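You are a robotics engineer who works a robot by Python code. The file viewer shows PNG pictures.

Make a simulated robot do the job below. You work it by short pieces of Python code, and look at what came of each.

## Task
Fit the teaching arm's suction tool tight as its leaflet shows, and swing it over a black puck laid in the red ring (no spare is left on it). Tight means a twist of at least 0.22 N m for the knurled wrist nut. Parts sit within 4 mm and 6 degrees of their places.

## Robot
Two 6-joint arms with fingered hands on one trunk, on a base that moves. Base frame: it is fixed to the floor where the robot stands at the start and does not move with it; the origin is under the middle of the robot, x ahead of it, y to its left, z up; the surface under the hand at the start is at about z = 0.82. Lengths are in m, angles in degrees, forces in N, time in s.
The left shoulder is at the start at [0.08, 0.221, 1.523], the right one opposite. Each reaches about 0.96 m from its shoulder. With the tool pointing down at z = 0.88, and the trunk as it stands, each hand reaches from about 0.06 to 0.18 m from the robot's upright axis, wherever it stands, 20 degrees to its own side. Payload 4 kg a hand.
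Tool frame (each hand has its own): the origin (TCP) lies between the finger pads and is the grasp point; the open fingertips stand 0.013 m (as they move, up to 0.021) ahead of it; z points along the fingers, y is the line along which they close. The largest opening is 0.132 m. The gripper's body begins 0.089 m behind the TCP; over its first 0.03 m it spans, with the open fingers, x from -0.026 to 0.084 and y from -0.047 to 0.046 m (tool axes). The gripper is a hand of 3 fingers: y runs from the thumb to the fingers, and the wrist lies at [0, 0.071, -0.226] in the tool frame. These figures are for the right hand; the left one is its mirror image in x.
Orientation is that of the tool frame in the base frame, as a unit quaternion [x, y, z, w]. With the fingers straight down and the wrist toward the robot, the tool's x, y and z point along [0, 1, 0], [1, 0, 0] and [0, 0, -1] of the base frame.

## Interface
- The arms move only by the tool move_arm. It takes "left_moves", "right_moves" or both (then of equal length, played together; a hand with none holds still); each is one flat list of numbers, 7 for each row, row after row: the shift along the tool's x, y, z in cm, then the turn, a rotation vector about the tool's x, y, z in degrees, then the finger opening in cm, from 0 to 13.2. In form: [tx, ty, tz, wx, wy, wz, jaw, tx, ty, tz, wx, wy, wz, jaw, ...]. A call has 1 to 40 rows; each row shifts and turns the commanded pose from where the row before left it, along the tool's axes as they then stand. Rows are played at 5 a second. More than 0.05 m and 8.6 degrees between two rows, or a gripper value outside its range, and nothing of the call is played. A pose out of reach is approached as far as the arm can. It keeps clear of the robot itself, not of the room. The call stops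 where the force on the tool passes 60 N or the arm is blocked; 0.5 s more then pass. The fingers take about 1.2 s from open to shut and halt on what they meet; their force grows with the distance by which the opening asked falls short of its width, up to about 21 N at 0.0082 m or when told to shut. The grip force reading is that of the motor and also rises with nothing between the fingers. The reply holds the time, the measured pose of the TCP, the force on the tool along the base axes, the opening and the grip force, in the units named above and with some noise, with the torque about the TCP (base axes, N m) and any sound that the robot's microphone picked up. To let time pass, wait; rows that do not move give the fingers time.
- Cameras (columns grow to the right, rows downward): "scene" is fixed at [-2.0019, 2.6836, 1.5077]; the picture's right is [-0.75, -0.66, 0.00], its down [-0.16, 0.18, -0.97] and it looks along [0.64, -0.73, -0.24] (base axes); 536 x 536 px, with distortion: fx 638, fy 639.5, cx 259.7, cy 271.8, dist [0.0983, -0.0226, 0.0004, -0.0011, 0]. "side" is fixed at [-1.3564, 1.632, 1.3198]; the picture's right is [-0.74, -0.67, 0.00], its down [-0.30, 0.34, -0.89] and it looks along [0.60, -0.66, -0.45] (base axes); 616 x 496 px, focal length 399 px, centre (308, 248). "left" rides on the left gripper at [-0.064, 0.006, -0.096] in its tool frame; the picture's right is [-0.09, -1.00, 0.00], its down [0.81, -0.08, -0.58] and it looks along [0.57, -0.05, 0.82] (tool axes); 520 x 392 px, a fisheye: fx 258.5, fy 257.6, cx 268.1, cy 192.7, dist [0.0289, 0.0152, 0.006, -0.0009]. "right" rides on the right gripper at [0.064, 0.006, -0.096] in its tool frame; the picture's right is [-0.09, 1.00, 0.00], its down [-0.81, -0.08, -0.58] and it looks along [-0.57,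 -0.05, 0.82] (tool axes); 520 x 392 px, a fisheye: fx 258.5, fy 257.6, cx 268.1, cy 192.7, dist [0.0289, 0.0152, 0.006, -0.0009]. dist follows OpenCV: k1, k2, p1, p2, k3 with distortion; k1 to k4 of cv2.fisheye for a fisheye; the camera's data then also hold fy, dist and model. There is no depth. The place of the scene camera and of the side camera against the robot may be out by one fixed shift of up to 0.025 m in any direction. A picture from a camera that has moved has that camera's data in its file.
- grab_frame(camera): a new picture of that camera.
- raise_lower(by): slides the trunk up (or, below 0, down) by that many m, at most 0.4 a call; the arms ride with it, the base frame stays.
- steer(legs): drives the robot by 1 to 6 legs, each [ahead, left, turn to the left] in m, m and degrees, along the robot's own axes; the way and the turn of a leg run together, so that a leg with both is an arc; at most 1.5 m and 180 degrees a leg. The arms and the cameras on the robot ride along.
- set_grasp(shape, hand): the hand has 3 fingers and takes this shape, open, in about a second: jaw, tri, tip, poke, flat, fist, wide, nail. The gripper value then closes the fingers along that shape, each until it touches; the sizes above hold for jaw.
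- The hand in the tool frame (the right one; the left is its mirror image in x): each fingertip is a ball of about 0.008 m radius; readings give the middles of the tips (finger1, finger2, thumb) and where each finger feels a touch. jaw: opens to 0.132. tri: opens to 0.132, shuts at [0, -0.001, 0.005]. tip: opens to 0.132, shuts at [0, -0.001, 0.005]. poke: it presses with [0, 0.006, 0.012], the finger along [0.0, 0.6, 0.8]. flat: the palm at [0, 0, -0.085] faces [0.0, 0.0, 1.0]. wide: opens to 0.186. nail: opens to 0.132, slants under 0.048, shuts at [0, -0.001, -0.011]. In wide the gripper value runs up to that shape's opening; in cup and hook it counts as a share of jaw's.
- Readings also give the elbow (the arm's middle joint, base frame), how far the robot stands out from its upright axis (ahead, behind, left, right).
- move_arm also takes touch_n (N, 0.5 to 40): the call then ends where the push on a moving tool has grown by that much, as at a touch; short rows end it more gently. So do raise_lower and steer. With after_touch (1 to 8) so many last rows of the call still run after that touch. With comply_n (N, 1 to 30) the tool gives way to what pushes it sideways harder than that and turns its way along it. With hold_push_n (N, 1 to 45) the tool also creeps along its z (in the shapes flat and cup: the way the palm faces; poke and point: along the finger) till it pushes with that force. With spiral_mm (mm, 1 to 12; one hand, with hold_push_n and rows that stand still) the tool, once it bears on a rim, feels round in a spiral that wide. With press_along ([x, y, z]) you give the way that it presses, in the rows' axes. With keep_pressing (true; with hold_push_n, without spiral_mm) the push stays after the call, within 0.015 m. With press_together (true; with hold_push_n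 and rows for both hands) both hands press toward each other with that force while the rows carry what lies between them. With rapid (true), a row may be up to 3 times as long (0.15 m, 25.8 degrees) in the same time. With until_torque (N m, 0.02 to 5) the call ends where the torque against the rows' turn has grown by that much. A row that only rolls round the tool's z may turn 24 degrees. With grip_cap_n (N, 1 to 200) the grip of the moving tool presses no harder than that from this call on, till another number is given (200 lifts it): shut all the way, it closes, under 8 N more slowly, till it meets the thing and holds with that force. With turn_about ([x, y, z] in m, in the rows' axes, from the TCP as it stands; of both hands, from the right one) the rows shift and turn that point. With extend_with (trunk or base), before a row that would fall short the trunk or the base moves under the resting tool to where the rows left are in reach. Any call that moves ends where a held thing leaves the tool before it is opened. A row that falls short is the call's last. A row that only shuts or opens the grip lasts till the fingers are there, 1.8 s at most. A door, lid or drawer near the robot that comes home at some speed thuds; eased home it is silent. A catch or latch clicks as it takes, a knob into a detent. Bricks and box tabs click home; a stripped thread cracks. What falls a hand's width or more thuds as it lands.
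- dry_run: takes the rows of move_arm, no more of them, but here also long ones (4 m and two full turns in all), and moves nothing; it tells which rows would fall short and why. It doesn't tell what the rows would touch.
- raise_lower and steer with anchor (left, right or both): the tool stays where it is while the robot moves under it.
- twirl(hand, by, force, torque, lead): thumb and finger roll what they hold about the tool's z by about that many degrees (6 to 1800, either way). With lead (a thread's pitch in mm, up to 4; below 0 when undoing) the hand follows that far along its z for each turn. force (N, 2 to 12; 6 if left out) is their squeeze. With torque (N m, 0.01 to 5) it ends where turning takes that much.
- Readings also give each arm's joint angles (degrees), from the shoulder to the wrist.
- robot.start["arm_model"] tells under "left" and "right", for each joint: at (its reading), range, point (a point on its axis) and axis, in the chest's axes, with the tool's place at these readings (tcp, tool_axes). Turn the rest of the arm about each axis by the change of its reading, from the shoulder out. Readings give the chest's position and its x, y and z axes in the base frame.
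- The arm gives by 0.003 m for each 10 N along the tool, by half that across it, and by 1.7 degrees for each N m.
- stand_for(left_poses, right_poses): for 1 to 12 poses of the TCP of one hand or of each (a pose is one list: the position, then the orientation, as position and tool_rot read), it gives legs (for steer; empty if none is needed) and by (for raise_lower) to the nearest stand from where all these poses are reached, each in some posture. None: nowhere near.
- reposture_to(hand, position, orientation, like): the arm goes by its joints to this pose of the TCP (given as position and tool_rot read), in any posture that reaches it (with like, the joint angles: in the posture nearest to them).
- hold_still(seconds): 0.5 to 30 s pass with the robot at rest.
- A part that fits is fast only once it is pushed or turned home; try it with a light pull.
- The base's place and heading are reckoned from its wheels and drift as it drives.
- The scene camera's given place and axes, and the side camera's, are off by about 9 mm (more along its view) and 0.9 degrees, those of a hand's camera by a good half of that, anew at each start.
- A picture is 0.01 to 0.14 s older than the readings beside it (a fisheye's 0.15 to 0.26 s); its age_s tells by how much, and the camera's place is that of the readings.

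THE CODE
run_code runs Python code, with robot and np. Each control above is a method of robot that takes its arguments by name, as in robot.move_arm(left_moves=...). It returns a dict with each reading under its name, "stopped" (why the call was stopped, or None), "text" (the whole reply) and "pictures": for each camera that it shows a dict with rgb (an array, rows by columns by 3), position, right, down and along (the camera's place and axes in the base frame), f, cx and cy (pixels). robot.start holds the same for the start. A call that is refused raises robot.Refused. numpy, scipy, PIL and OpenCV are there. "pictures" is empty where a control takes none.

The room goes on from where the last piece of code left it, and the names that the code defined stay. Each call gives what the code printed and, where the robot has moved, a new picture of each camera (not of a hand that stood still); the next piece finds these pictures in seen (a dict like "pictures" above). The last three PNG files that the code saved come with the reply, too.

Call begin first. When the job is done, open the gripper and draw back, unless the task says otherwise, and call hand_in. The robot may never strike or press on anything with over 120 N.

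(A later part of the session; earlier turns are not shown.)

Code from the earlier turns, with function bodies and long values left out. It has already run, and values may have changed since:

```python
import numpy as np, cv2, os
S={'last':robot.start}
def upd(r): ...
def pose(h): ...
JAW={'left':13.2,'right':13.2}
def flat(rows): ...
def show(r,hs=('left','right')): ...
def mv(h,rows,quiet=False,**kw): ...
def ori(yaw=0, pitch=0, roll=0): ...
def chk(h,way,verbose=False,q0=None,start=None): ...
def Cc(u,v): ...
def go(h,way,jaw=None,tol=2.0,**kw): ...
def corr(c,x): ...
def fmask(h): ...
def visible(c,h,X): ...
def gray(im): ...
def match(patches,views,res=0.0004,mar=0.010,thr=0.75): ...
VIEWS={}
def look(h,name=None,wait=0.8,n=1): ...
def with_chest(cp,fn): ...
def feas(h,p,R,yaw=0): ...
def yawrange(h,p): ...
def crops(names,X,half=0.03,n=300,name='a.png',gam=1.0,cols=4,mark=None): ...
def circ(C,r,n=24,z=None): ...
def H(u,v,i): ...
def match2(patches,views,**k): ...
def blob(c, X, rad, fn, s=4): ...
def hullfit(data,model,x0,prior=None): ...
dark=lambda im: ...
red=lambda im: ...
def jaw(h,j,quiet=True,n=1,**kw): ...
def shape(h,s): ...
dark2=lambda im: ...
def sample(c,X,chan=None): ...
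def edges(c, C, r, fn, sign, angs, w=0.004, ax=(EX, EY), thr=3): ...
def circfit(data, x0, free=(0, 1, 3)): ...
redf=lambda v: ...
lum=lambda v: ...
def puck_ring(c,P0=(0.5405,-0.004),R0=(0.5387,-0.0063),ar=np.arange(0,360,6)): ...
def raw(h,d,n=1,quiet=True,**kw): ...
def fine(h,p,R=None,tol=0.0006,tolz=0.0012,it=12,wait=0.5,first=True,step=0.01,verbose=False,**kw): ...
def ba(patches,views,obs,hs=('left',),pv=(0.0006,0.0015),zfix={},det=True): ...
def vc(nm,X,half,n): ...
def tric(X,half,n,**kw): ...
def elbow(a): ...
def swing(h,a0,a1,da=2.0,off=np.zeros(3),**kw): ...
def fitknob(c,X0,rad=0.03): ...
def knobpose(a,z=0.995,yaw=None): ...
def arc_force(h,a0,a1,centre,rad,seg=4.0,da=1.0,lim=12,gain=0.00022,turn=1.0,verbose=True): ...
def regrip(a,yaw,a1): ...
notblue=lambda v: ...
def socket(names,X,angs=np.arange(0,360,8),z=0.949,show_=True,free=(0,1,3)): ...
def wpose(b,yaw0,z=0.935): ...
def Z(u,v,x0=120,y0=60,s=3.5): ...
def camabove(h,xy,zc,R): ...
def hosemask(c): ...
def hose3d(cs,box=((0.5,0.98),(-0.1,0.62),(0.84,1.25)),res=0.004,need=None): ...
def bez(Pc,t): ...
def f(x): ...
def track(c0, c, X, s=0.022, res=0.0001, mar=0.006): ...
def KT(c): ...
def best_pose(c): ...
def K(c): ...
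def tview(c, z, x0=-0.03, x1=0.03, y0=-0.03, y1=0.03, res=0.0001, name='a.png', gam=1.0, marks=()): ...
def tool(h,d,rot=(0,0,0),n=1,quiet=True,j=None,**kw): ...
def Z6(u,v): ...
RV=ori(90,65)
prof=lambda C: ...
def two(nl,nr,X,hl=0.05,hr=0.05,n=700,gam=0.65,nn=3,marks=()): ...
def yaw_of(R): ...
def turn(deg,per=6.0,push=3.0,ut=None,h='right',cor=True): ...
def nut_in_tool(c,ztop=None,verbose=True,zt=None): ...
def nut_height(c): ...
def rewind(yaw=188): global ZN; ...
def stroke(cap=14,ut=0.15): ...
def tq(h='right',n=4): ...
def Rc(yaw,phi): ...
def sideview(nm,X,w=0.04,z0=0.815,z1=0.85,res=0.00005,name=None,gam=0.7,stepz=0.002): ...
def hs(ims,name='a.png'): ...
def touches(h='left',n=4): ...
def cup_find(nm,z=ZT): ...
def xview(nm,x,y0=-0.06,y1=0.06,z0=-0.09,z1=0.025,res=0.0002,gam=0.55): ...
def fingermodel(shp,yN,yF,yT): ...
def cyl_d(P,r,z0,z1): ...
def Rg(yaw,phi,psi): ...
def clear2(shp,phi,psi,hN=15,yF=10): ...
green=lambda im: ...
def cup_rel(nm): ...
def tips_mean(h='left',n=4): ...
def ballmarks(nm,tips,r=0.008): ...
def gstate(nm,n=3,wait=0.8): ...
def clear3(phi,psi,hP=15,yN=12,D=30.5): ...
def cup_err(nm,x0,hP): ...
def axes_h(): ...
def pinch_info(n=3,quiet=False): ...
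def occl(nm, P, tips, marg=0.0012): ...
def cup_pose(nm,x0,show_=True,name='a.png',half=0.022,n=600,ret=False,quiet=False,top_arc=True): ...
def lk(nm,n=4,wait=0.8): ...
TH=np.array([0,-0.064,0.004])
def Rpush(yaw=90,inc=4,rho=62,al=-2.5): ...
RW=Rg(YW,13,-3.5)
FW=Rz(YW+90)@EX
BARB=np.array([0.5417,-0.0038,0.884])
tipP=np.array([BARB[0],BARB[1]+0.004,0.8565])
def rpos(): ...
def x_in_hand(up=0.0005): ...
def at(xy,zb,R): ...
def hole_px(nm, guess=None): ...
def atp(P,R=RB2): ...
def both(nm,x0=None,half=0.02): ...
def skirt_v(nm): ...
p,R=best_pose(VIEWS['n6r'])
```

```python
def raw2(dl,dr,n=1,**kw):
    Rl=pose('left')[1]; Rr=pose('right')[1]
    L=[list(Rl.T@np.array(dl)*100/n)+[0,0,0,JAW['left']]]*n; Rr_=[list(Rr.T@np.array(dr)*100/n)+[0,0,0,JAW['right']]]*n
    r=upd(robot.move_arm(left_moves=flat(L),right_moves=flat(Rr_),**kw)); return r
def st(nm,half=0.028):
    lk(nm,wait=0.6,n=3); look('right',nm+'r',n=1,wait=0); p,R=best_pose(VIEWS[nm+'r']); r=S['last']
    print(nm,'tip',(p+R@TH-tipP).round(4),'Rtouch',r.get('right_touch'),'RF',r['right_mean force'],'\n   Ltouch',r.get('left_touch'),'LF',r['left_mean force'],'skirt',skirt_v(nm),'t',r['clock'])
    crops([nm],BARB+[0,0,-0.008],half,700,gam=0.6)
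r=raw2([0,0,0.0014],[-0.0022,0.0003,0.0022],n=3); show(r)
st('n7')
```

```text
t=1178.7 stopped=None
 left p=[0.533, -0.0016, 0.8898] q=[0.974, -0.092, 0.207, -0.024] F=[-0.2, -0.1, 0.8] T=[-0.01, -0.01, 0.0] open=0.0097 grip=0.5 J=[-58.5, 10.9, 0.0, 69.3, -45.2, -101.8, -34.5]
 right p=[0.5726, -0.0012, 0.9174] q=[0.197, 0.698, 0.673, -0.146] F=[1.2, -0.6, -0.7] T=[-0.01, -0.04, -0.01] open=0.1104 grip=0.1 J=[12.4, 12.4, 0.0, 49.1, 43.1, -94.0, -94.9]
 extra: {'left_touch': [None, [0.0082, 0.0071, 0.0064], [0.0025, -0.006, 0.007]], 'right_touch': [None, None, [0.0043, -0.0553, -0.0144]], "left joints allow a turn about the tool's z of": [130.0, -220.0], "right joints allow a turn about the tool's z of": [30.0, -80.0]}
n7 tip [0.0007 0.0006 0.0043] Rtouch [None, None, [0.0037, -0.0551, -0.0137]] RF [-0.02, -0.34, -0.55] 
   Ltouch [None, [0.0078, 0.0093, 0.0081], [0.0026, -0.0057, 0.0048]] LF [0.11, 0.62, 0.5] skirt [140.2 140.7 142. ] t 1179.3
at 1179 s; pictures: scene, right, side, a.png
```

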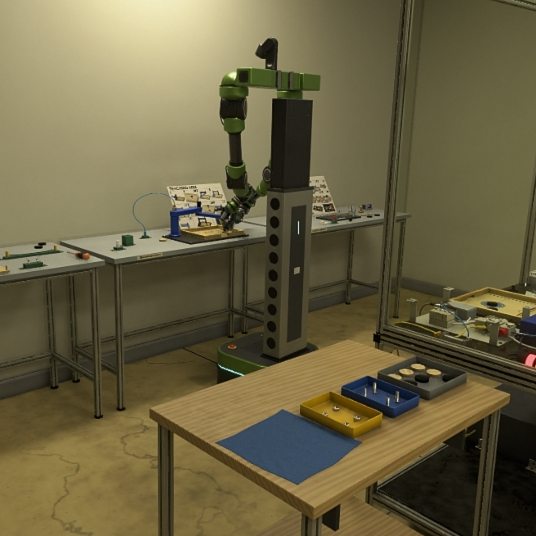

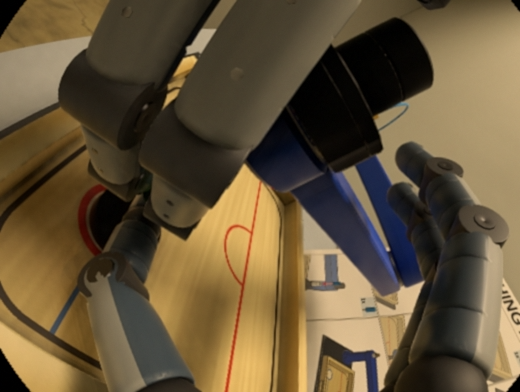

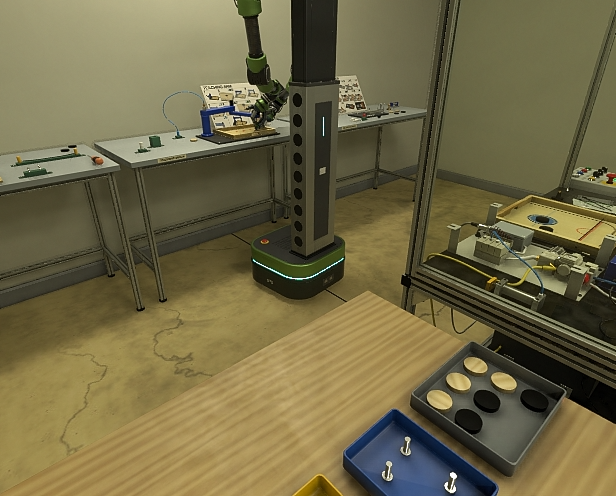

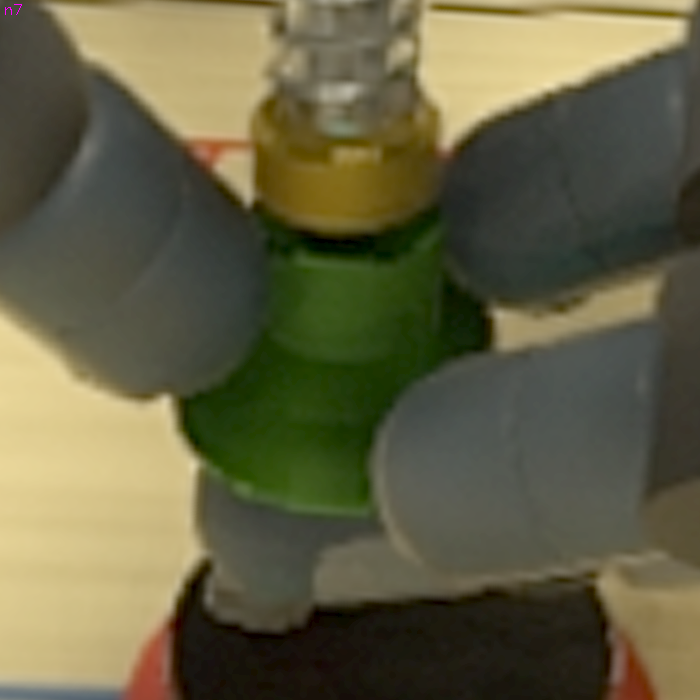

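```python
Rr=pose('right')[1]
rot=Rr.T@np.array([4.0,0,0])   # about base +x: the tip end (toward +y) goes up relative to the hand
d=Rr.T@np.array([-0.0003,-0.004,0.0])
r=mv('right',[list(d*100/4)+list(rot/4)+[JAW['right']]]*4,turn_about=list(TH))
st('n8'); print((pose('right')[1]@np.array([0,-0.044,0.999])).round(3))
```

```text
t=1180.5 stopped=None
 right p=[0.5716, -0.0096, 0.9181] q=[0.191, 0.674, 0.697, -0.15] F=[-0.1, -0.6, -0.5] T=[0.02, 0.05, -0.01] open=0.1103 grip=0.1 J=[14.2, 15.3, 0.0, 41.8, 45.2, -93.6, -100.2]
 extra: {'left_touch': [None, [0.0084, 0.0067, 0.0048], [0.0026, -0.0062, 0.0051]], "right joints allow a turn about the tool's z of": [20.0, -70.0]}
n8 tip [ 0.0007 -0.0045  0.0047] Rtouch None RF [-0.17, 0.16, 0.09] 
   Ltouch [None, [0.0087, 0.0073, 0.0046], [0.0027, -0.0062, 0.0059]] LF [-0.11, 0.15, 0.22] skirt [140.1 140.5 141.8] t 1181.1
[ 0.04   0.999 -0.022]
at 1181 s; pictures: scene, right, side, a.png
```

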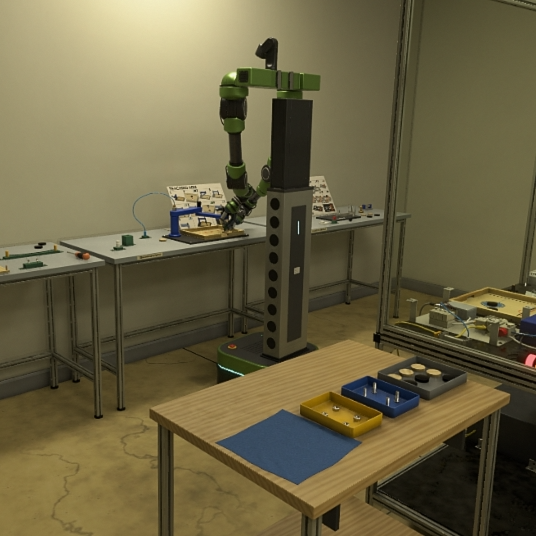

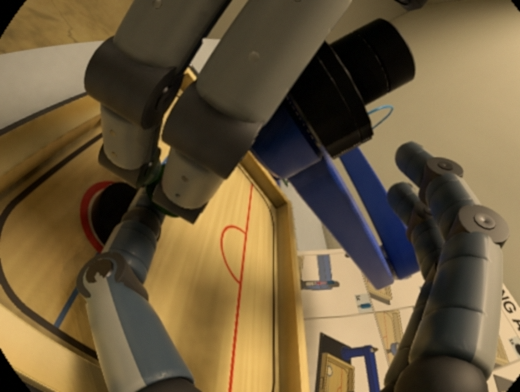

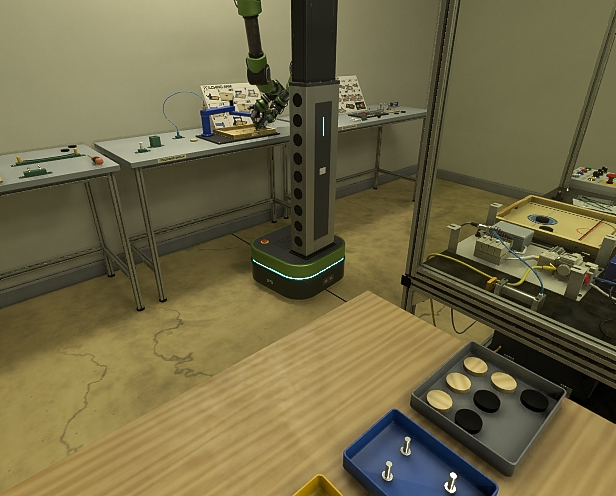

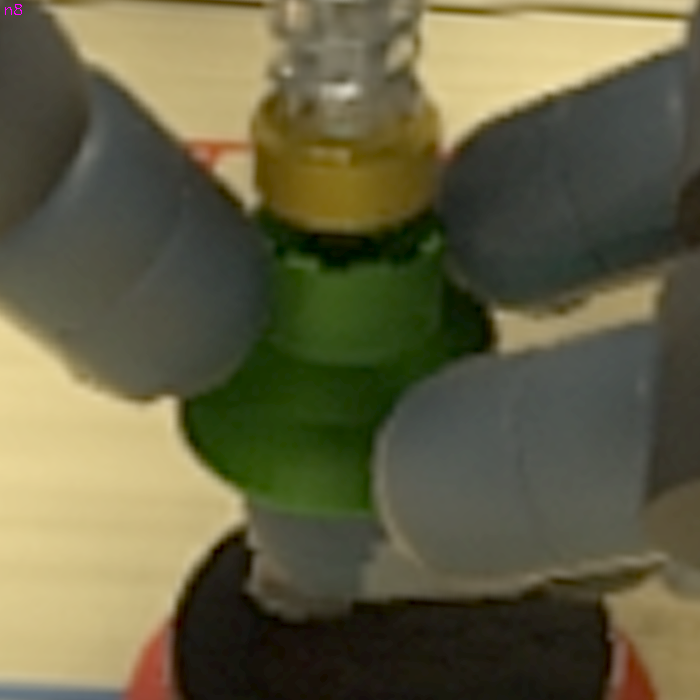

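```python
r=raw2([0,0,0.0010],[0,0,0.003],n=4); show(r)
st('n9')
```

```text
t=1182.3 stopped=None
 left p=[0.5332, -0.0022, 0.8911] q=[0.974, -0.093, 0.207, -0.023] F=[-0.6, 0.8, 0.7] T=[0.03, 0.03, 0.02] open=0.0096 grip=0.0 J=[-58.6, 10.9, 0.0, 69.4, -45.1, -101.9, -34.5]
 right p=[0.572, -0.0108, 0.9208] q=[0.189, 0.675, 0.697, -0.149] F=[0.8, 0.6, -0.6] T=[0.03, -0.03, -0.03] open=0.1103 grip=0.0 J=[14.3, 14.9, 0.0, 42.8, 45.2, -94.1, -99.8]
 extra: {'left_touch': [None, [0.0071, 0.0099, 0.0096], [0.0024, -0.0066, 0.0057]], 'right_touch': [None, None, [0.0036, -0.057, -0.0027]], "left joints allow a turn about the tool's z of": [130.0, -220.0], "right joints allow a turn about the tool's z of": [20.0, -70.0]}
n9 tip [ 0.0007 -0.0045  0.0077] Rtouch [None, None, [0.0038, -0.0573, -0.0015]] RF [0.3, 0.45, -0.83] 
   Ltouch [None, [0.0071, 0.0103, 0.0103], [0.0029, -0.0067, 0.0059]] LF [-0.24, 0.13, 0.26] skirt [140.  140.4 141.8] t 1182.9
at 1183 s; pictures: scene, side, a.png
```

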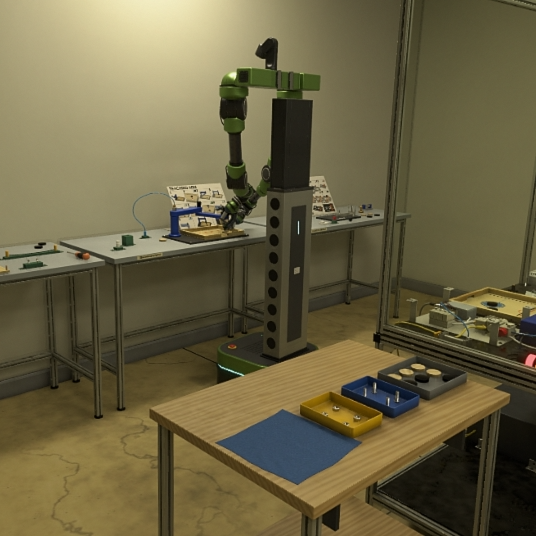

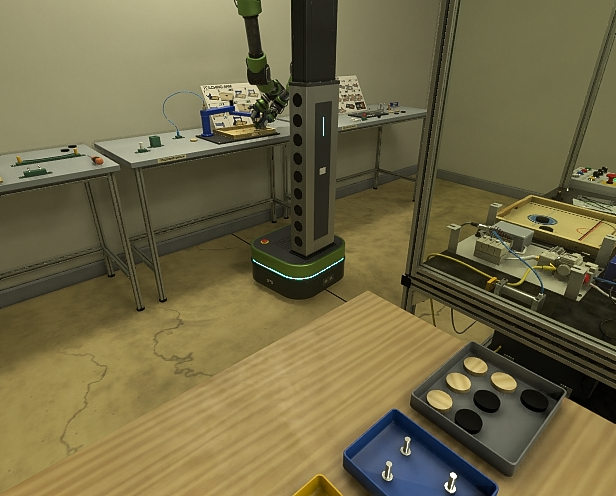

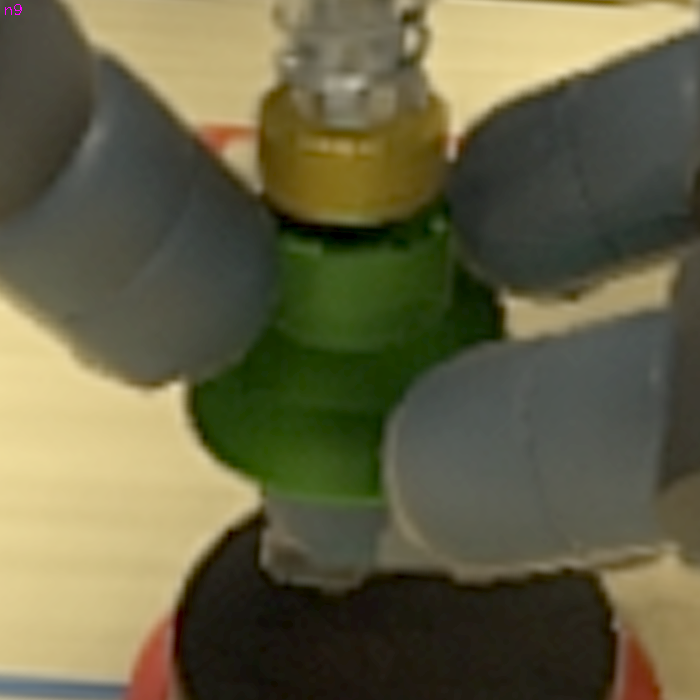

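```python
jaw('left',1.9,n=3)
raw('right',[0,0.002,0.0],n=2)
def sounds(r): return {k:v for k,v in r.items() if 'sound' in k.lower() or 'heard' in k.lower() or 'micro' in k.lower()}
for i in range(5):
    r=raw('right',[0,0,0.0015],n=2); s1=sounds(r); t1=r['text']
    r=upd(robot.hold_still(seconds=0.5)); print(i,r['right_position'],r['right_mean force'],r.get('right_touch'),r['right_fingertips'][2],s1,sounds(r))
    if 'click' in t1 or 'click' in r['text']: print('CLICK',t1); break
    if r['right_mean force'][2]<-6: break
st('n10')
```

```text
0 [0.5718, -0.0088, 0.9235] [-0.31, -0.61, -1.02] [None, None, [0.0041, -0.0567, -0.0066]] [-0.0003, -0.0657, 0.0046] {} {}
1 [0.5716, -0.0085, 0.9241] [0.74, -0.65, -2.45] [None, None, [0.0033, -0.0568, -0.0063]] [-0.0003, -0.0657, 0.0046] {'heard': 'snap'} {}
2 [0.5717, -0.0082, 0.9238] [-0.2, 0.73, -6.93] [None, None, [0.0031, -0.0592, -0.0041]] [-0.0004, -0.0664, 0.0032] {} {}
n10 tip [ 0.0012 -0.0028  0.0111] Rtouch [None, None, [0.0033, -0.0586, -0.0051]] RF [-0.37, 0.75, -7.53] 
   Ltouch None LF [-0.33, -0.11, 0.05] skirt [142.9 143.4 144.5] t 1189.6
at 1190 s; pictures: scene, right, left, side, a.png
```

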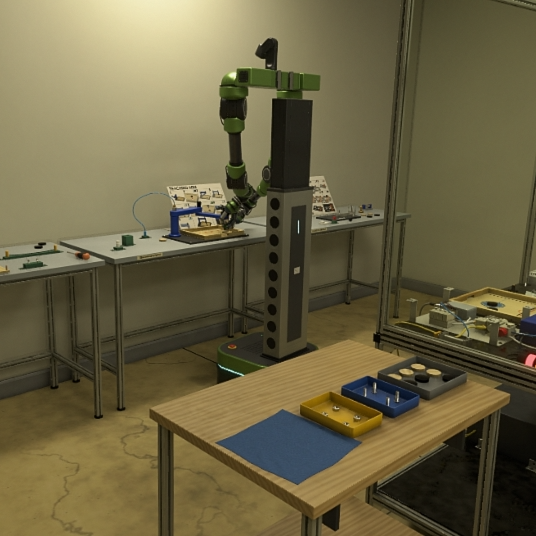

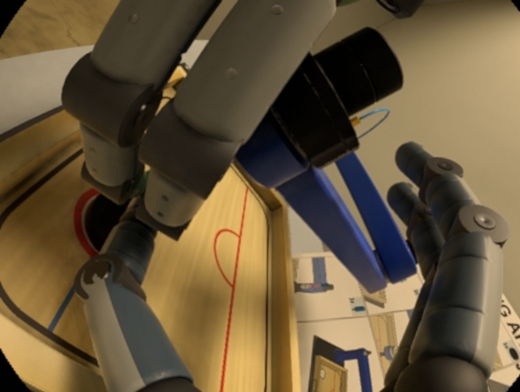

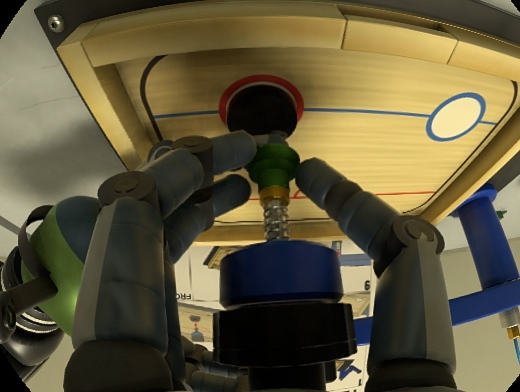

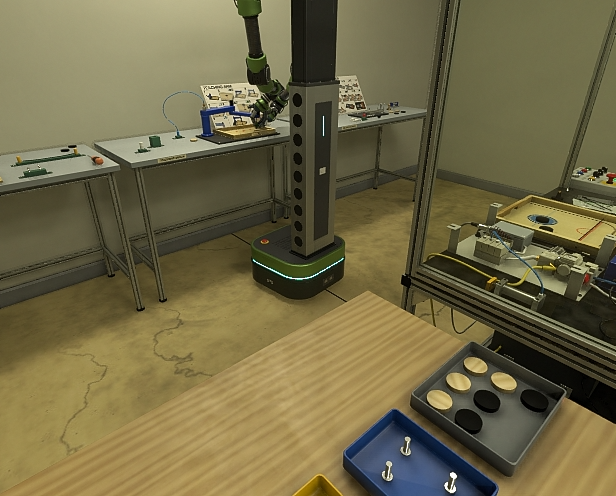

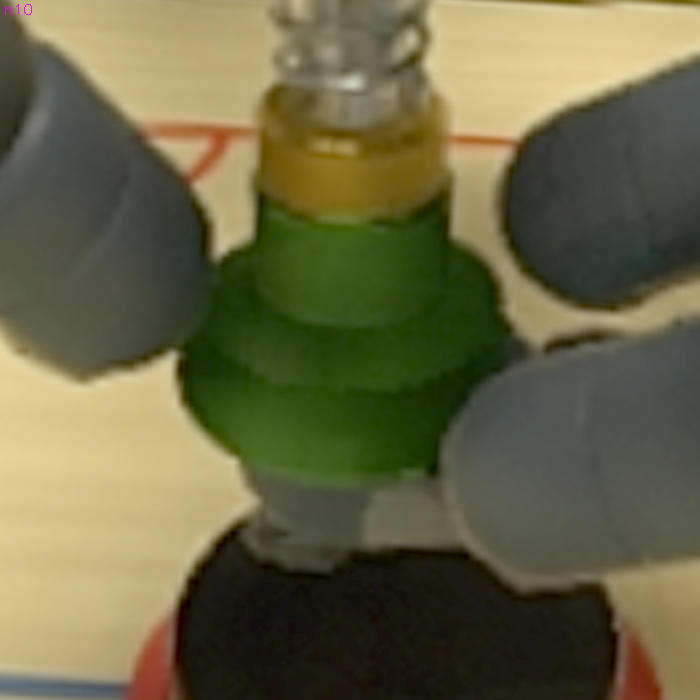

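```python
r=raw('right',[0,0,-0.007],n=5); print(sounds(r))
st('o0')
jaw('left',1.5,n=2); jaw('left',0.9,n=3); r=upd(robot.hold_still(seconds=0.5)); print(r['left_mean force'],r['left_grip_force'],r.get('left_touch'),r.get('right_touch'))
for i in range(2):
    r=raw('left',[0,0,-0.0008],n=1); s=sounds(r); r=upd(robot.hold_still(seconds=0.5)); print(i,r['left_mean force'],r['left_grip_force'],s,sounds(r),r.get('right_touch'))
    if r['left_mean force'][2]>1.5: break
lk('o1',wait=0,n=3)
jaw('left',1.5,n=2); jaw('left',3.0,n=2); lk('o2',n=3)
crops(['o0','o1','o2'],BARB+[0,0,-0.004],0.028,450,gam=0.6);
```

```text
{}
o0 tip [ 0.0003 -0.0019  0.005 ] Rtouch None RF [-0.46, 0.04, -0.16] 
   Ltouch None LF [0.01, -0.03, -0.13] skirt [143.6 144.1 144.8] t 1191.8
[-1.29, -0.09, 0.06] 4.4 [[-0.0068, 0.0104, 0.0143], [0.0066, 0.0106, 0.0125], [0.0027, -0.0067, 0.004]] None
0 [-3.22, -0.8, 0.89] 6.9 {} {} None
1 [-1.44, -0.19, 2.94] 6.6 {} {} None
at 1200 s; pictures: scene, right, left, side, a.png
```

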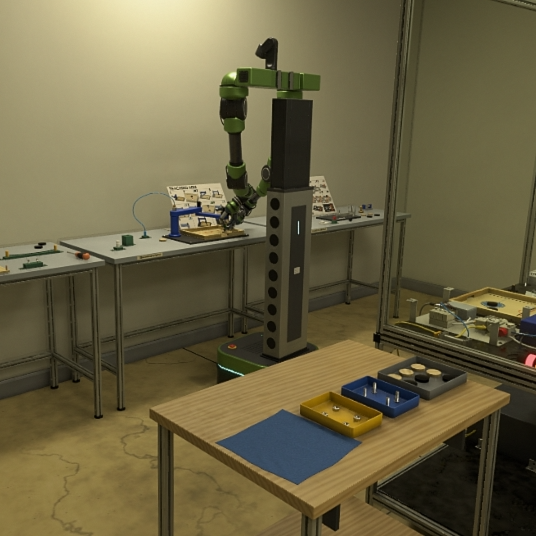

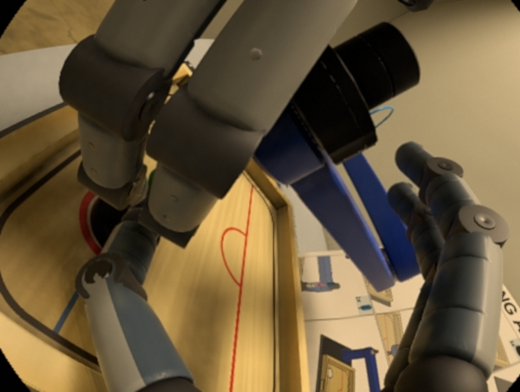

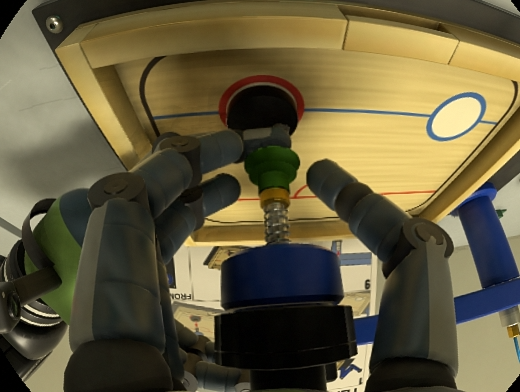

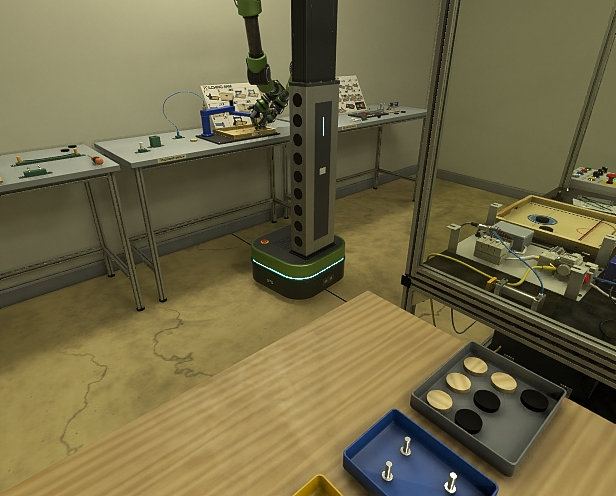

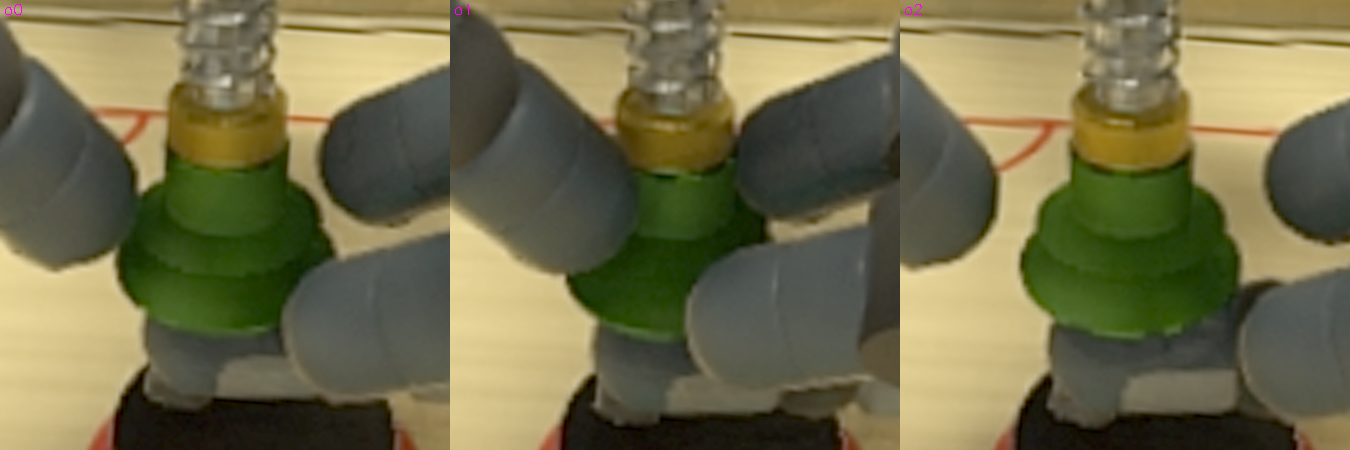

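```python
for dz in(0.004,0.0012,0.001,0.001):
    r=raw('right',[0,0,dz],n=3); s=sounds(r); r=upd(robot.hold_still(seconds=0.5)); print(r['right_mean force'],s)
    if r['right_mean force'][2]<-4.5: break
lk('o3',wait=0,n=3)
raw('right',[0,0,-0.0055],n=4); lk('o4',n=3); print(S['last'].get('right_touch'),pose('right')[0]+pose('right')[1]@TH-tipP)
r=raw('right',[0.04,0,0.0],n=10)
raw('right',[0.003,0,0.02],n=4)
lk('o5',n=3)
raw('left',-0.07*FW+[0,0,0.002],n=8)
look('right','o5r',n=4)
crops(['o3','o4','o5','o5r'],BARB+[0,0,-0.008],0.035,350,gam=0.6); print(skirt_v('o2'),skirt_v('o3'),skirt_v('o4'),skirt_v('o5'))
```

```text
[-0.37, 0.51, -0.48] {}
[0.92, 0.37, -3.43] {}
[-0.08, -1.26, -6.15] {}
None [ 0.0015 -0.0002  0.0067]
[145.2 145.5 147.2] [144.4 144.6 145.6] [144.5 144.9 145.6] [145.4 145.4 146.5]
at 1215 s; pictures: scene, right, left, side, a.png
```

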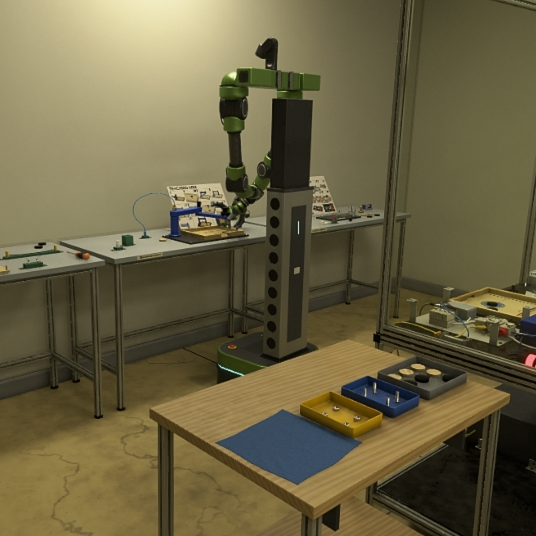

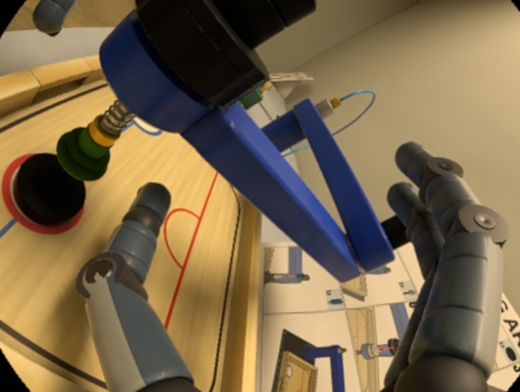

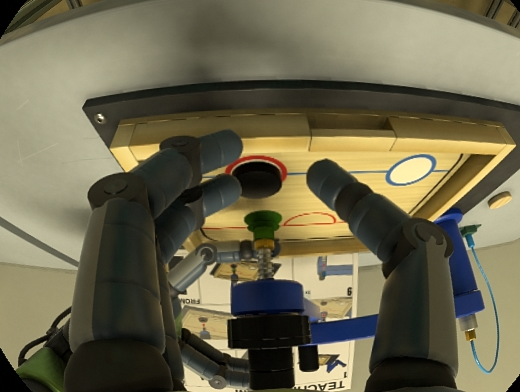

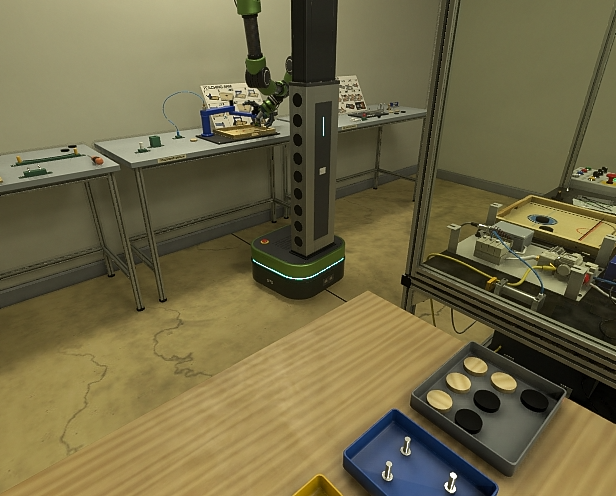

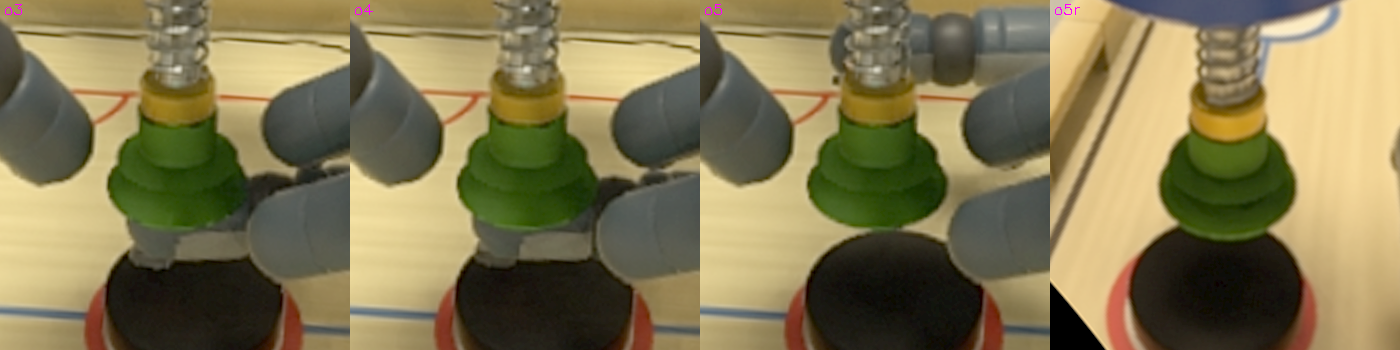

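```python
raw('right',[0.0,-0.09,0.01],n=5)
go('right',[(np.array([0.56,-0.16,0.97]),ori(90,70)),(np.array([0.46,-0.15,0.975]),RV)],jaw=1.0,quiet=True)
FIL=np.array([0.6486,0.6854,0.869])
go('left',[(np.array([0.46,0.03,0.92]),RW),(np.array([0.47,0.30,0.93]),RW),(np.array([0.52,0.52,0.95]),ori(-90,0))],jaw=5,quiet=True)
for yaw in(-120,-100,-80,-60):
    for dz in(0,0.03,0.06):
        print(yaw,dz,chk('left',[(np.r_[FIL[:2],0.93+dz],ori(yaw,0)),(np.r_[FIL[:2],0.86+dz],ori(yaw,0))]))
print(S['last']['chest position'])
```

```text
-120 0 [([37.4, 24.6, 0.0, 60.4, -19.1, -48.8, -149.7], 0), ([37.5, 30.4, 0.0, 38.4, -26.2, -33.9, -140.4], 0)]
-120 0.03 [([37.4, 23.7, 0.0, 66.8, -17.7, -54.1, -151.9], 0), ([37.5, 27.0, 0.0, 49.7, -22.0, -41.0, -145.6], 0)]
-120 0.06 [([37.4, 23.4, 0.0, 72.2, -16.7, -59.0, -153.8], 0), ([37.5, 25.0, 0.0, 58.0, -19.7, -47.0, -148.8], 0)]
-100 0 [([35.3, 27.4, 0.0, 55.9, -32.6, -57.1, -123.8], 0), ([35.3, 35.2, 0.0, 29.8, -42.0, -42.5, -109.4], 0)]
-100 0.03 [([35.2, 26.3, 0.0, 62.7, -30.8, -62.0, -127.3], 0), ([35.3, 30.4, 0.0, 44.0, -36.4, -49.7, -117.6], 0)]
-100 0.06 [([35.2, 25.8, 0.0, 68.5, -29.6, -66.6, -130.3], 0), ([35.3, 27.9, 0.0, 53.3, -33.4, -55.4, -122.5], 0)]
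-80 0 [([33.8, 32.0, 0.0, 48.2, -39.6, -67.3, -102.4], 0), ([33.9, 44.5, 0.0, 12.1, -50.3, -49.2, -82.4], 5.0)]
-80 0.03 [([33.8, 30.4, 0.0, 56.0, -38.2, -72.1, -106.6], 0), ([33.8, 36.7, 0.0, 32.8, -43.2, -59.3, -94.5], 0)]
-80 0.06 [([33.8, 29.7, 0.0, 62.3, -37.3, -76.5, -110.1], 0), ([33.8, 32.8, 0.0, 45.1, -40.3, -65.5, -100.8], 0)]
-60 0 [([33.2, 38.9, 0.0, 36.1, -41.4, -76.5, -82.8], 0), ([33.7, 45.1, 0.0, 12.1, -46.7, -59.5, -68.1], 17.5)]
-60 0.03 [([33.2, 36.1, 0.0, 46.4, -40.5, -82.1, -87.8], 0), ([33.3, 47.5, 0.0, 12.1, -45.3, -64.1, -71.2], 4.9)]
-60 0.06 [([33.2, 34.7, 0.0, 53.8, -40.1, -86.8, -91.7], 0), ([33.2, 40.5, 0.0, 31.3, -41.9, -74.1, -80.6], 0)]
[0.1207, 0.0809, 1.5477]
at 1226 s; pictures: scene, right, left, side
```

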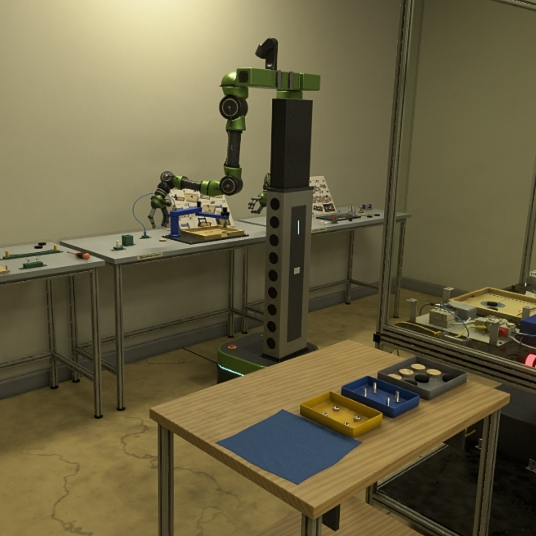

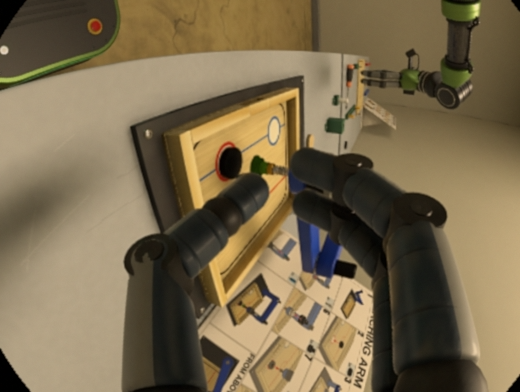

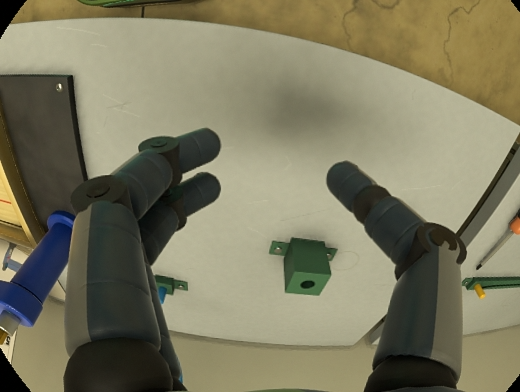

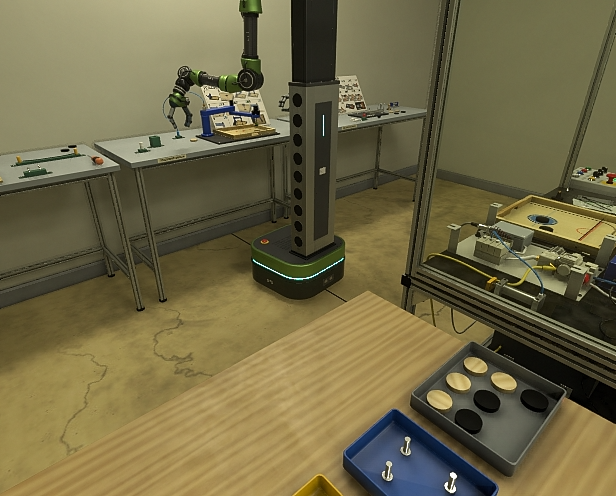

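```python
jaw('right',13.2,n=4)
RF=ori(-115,0)
go('left',(np.r_[FIL[:2]+[-0.06,0.02],0.90],RF),jaw=6,quiet=True); lk('p0')
go('left',(np.r_[FIL[:2],0.93],RF),quiet=True); lk('p1')
go('left',(np.r_[FIL[:2],0.89],RF),quiet=True); lk('p2')
crops(['p0','p1','p2'],FIL+[0,0,-0.012],0.035,460,gam=0.9,mark=[FIL,circ(FIL,0.009)]);
sideview('p0',FIL,w=0.06,z0=0.815,z1=0.885,res=0.0001,name='b.png',stepz=0.005,gam=1.0);
```

```text
at 1236 s; pictures: scene, right, left, side, a.png, b.png
```

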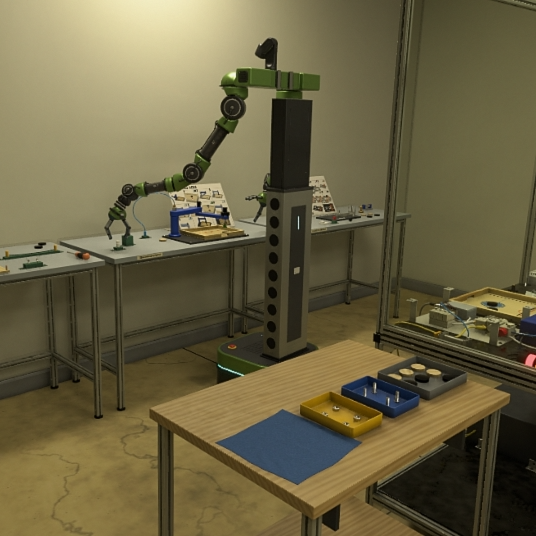

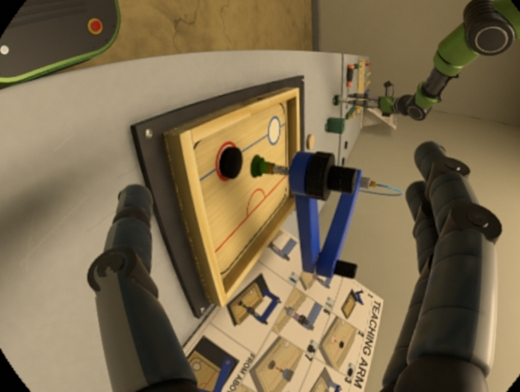

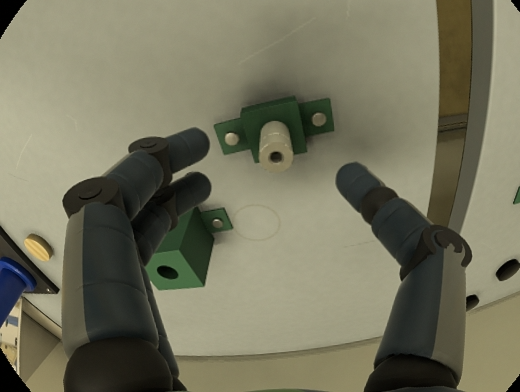

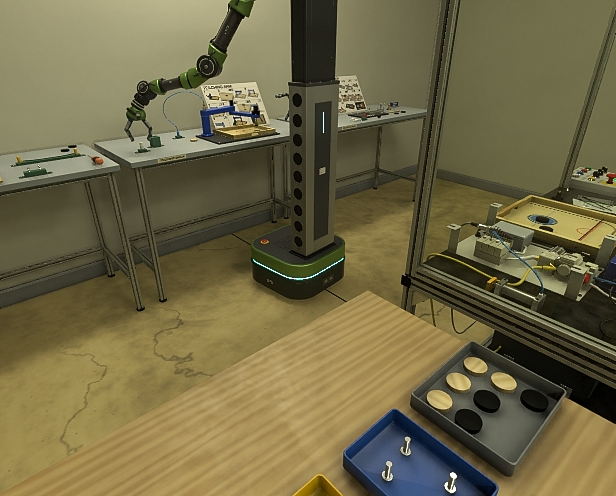

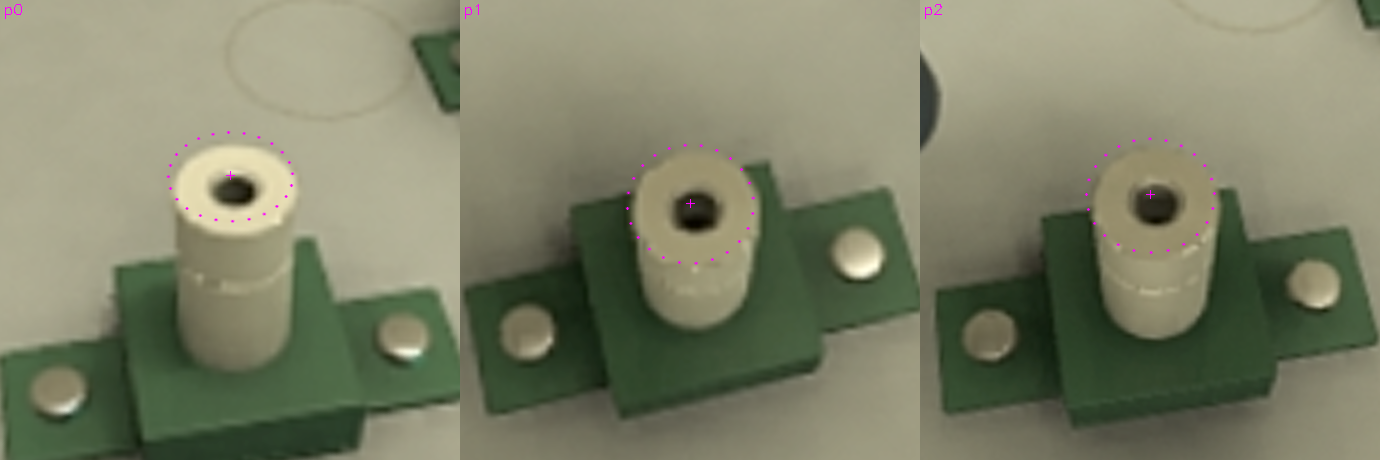

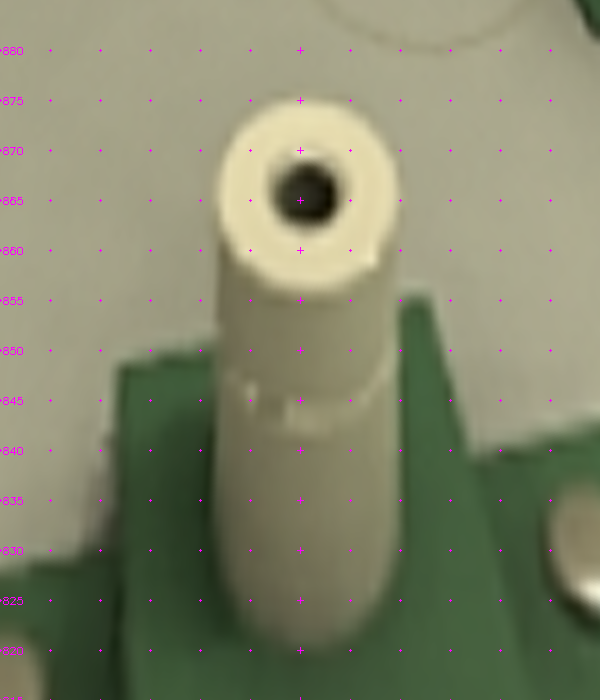

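```python
res=tric(FIL+[0,0,-0.012],0.035,460,p0=(234,190),p1=(236,210),p2=(236,205)); print(res)
FIL=np.array(res[0] if isinstance(res,tuple) else res)
AX=np.array([0,0.004,0])   # where an 18 mm cylinder's axis sits in the tool frame
pF=np.r_[FIL[:2],FIL[2]-0.012+0.0045]-RF@AX
go('left',(pF+[0,0,0.02],RF),jaw=4,quiet=True); go('left',(pF,RF),step=0.007,quiet=True); jaw('left',2.6,n=2)
lk('p3'); p,R=best_pose(VIEWS['p3']); print(p-pF, R.T@(FIL-p))
zt=(R.T@(FIL-p))[2]
tview('p3',zt,x0=-0.025,x1=0.025,y0=-0.03,y1=0.03,res=0.00008,gam=0.8);
```

```text
(array([0.6483, 0.6847, 0.8659]), [0.2, 0.1, 0.1])
[-0.0004 -0.0001 -0.0013] [ 0.0004  0.0037 -0.0088]
at 1240 s; pictures: scene, left, side, a.png
```

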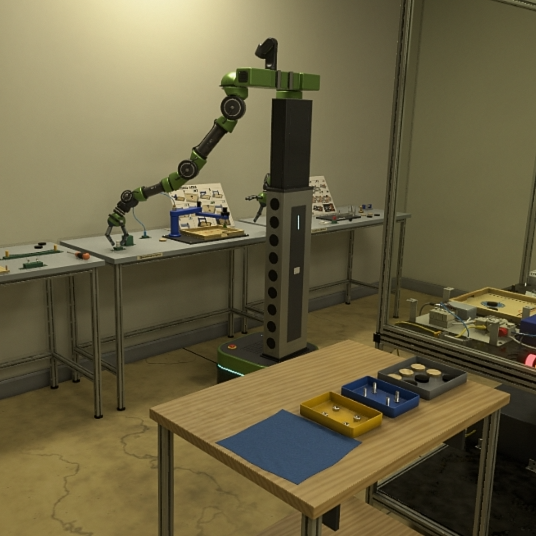

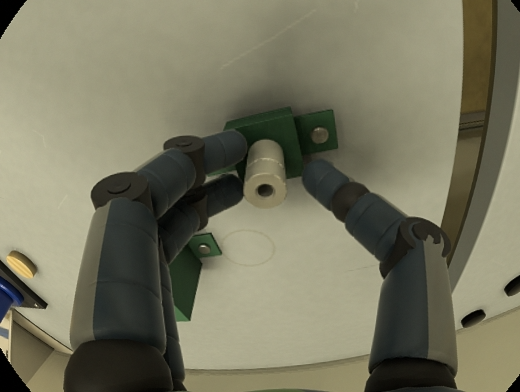

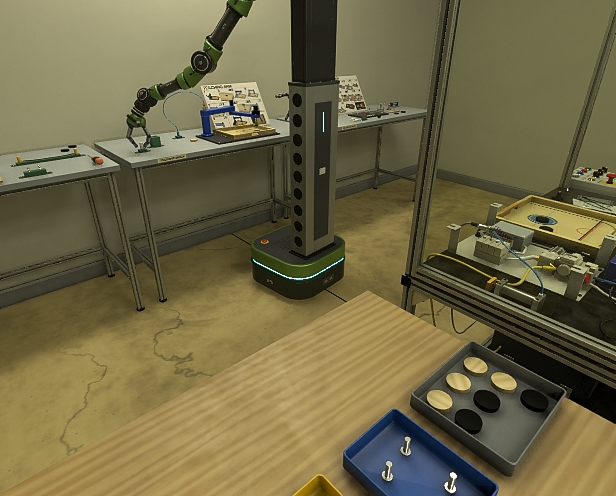

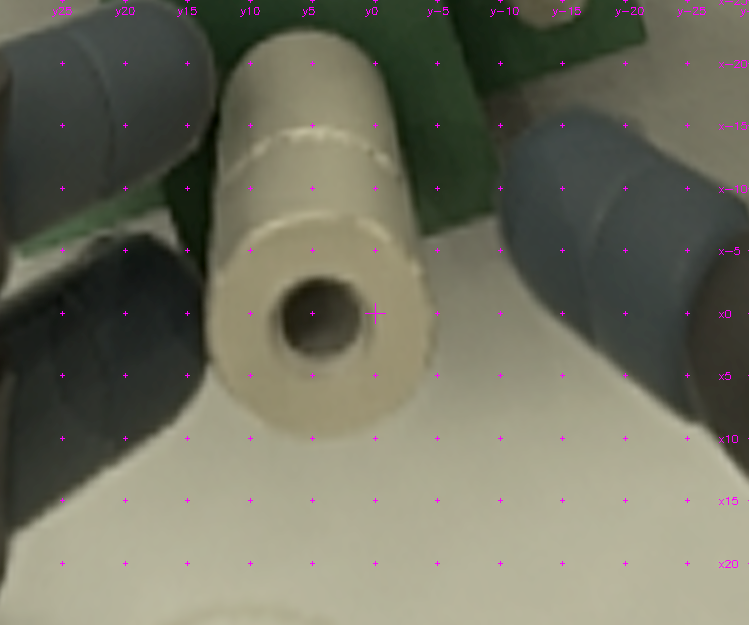

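```python
tool('left',[0.0007,0.0003,0.0045],n=2); jaw('left',1.8,n=2)
r=jaw('left',0.0,n=8,grip_cap_n=5,quiet=False); gstate('p4')
r=raw('left',[0,0,0.003],n=3); r=upd(robot.hold_still(seconds=0.5)); print(r['left_mean force'])
r=raw('left',[0,0,0.022],n=8,touch_n=4,quiet=False); gstate('p5')
ims=[tview(n,-0.0133,x0=-0.035,x1=0.02,y0=-0.022,y1=0.028,res=0.00008,gam=0.8,name=None) for n in('p4','p5')]; hs(ims,'a.png')
```

```text
t=1244.1 stopped=None
 left p=[0.6506, 0.6881, 0.851] q=[0.976, -0.216, 0.005, 0.001] F=[-0.7, -1.3, 1.3] T=[-0.01, 0.0, 0.0] open=0.0102 grip=3.5 J=[37.5, 31.7, 0.0, 35.1, -31.3, -33.8, -131.4]
 extra: {'left_mean force': [-0.5, -0.49, 0.06], 'left_touch': [[-0.0073, 0.008, 0.0068], [0.007, 0.0086, 0.005], [-0.0002, -0.0059, 0.0031]], 'right_mean force': [0.09, 0.09, 0.06], "left joints allow a turn about the tool's z of": [20.0, -20.0]}
p4 open 0.0102 grip 4.7 F [-0.92, -0.95, -0.21] 
 tips [[-12.0, 12.8, 5.2], [11.9, 13.1, 5.5], [0.0, -14.9, 4.3]] 
 touch [[-6.5, 8.8, 5.6], [7.8, 8.3, 5.1], [0.0, -5.7, 3.5]]
[-0.12, -0.09, -0.26]
t=1248.4 stopped=None
 left p=[0.6515, 0.6877, 0.8761] q=[0.976, -0.216, 0.005, 0.001] F=[-0.8, -0.5, 0.3] T=[0.01, -0.01, 0.0] open=0.0108 grip=3.7 J=[37.4, 28.0, 0.0, 46.1, -26.8, -40.2, -137.0]
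 extra: {'left_touch': [[-0.0071, 0.008, 0.0048], [0.0074, 0.0077, 0.0049], [-0.0003, -0.0055, 0.0024]], "left joints allow a turn about the tool's z of": [20.0, -40.0]}
p5 open 0.012 grip 3.6 F [-0.24, -0.14, -0.19] 
 tips [[-12.0, 12.8, 5.2], [12.0, 11.5, 5.0], [-0.4, -13.9, 3.4]] 
 touch [[-7.1, 8.6, 4.9], [7.2, 7.7, 4.6], [-0.3, -5.7, 3.9]]
at 1249 s; pictures: scene, left, side, a.png
```

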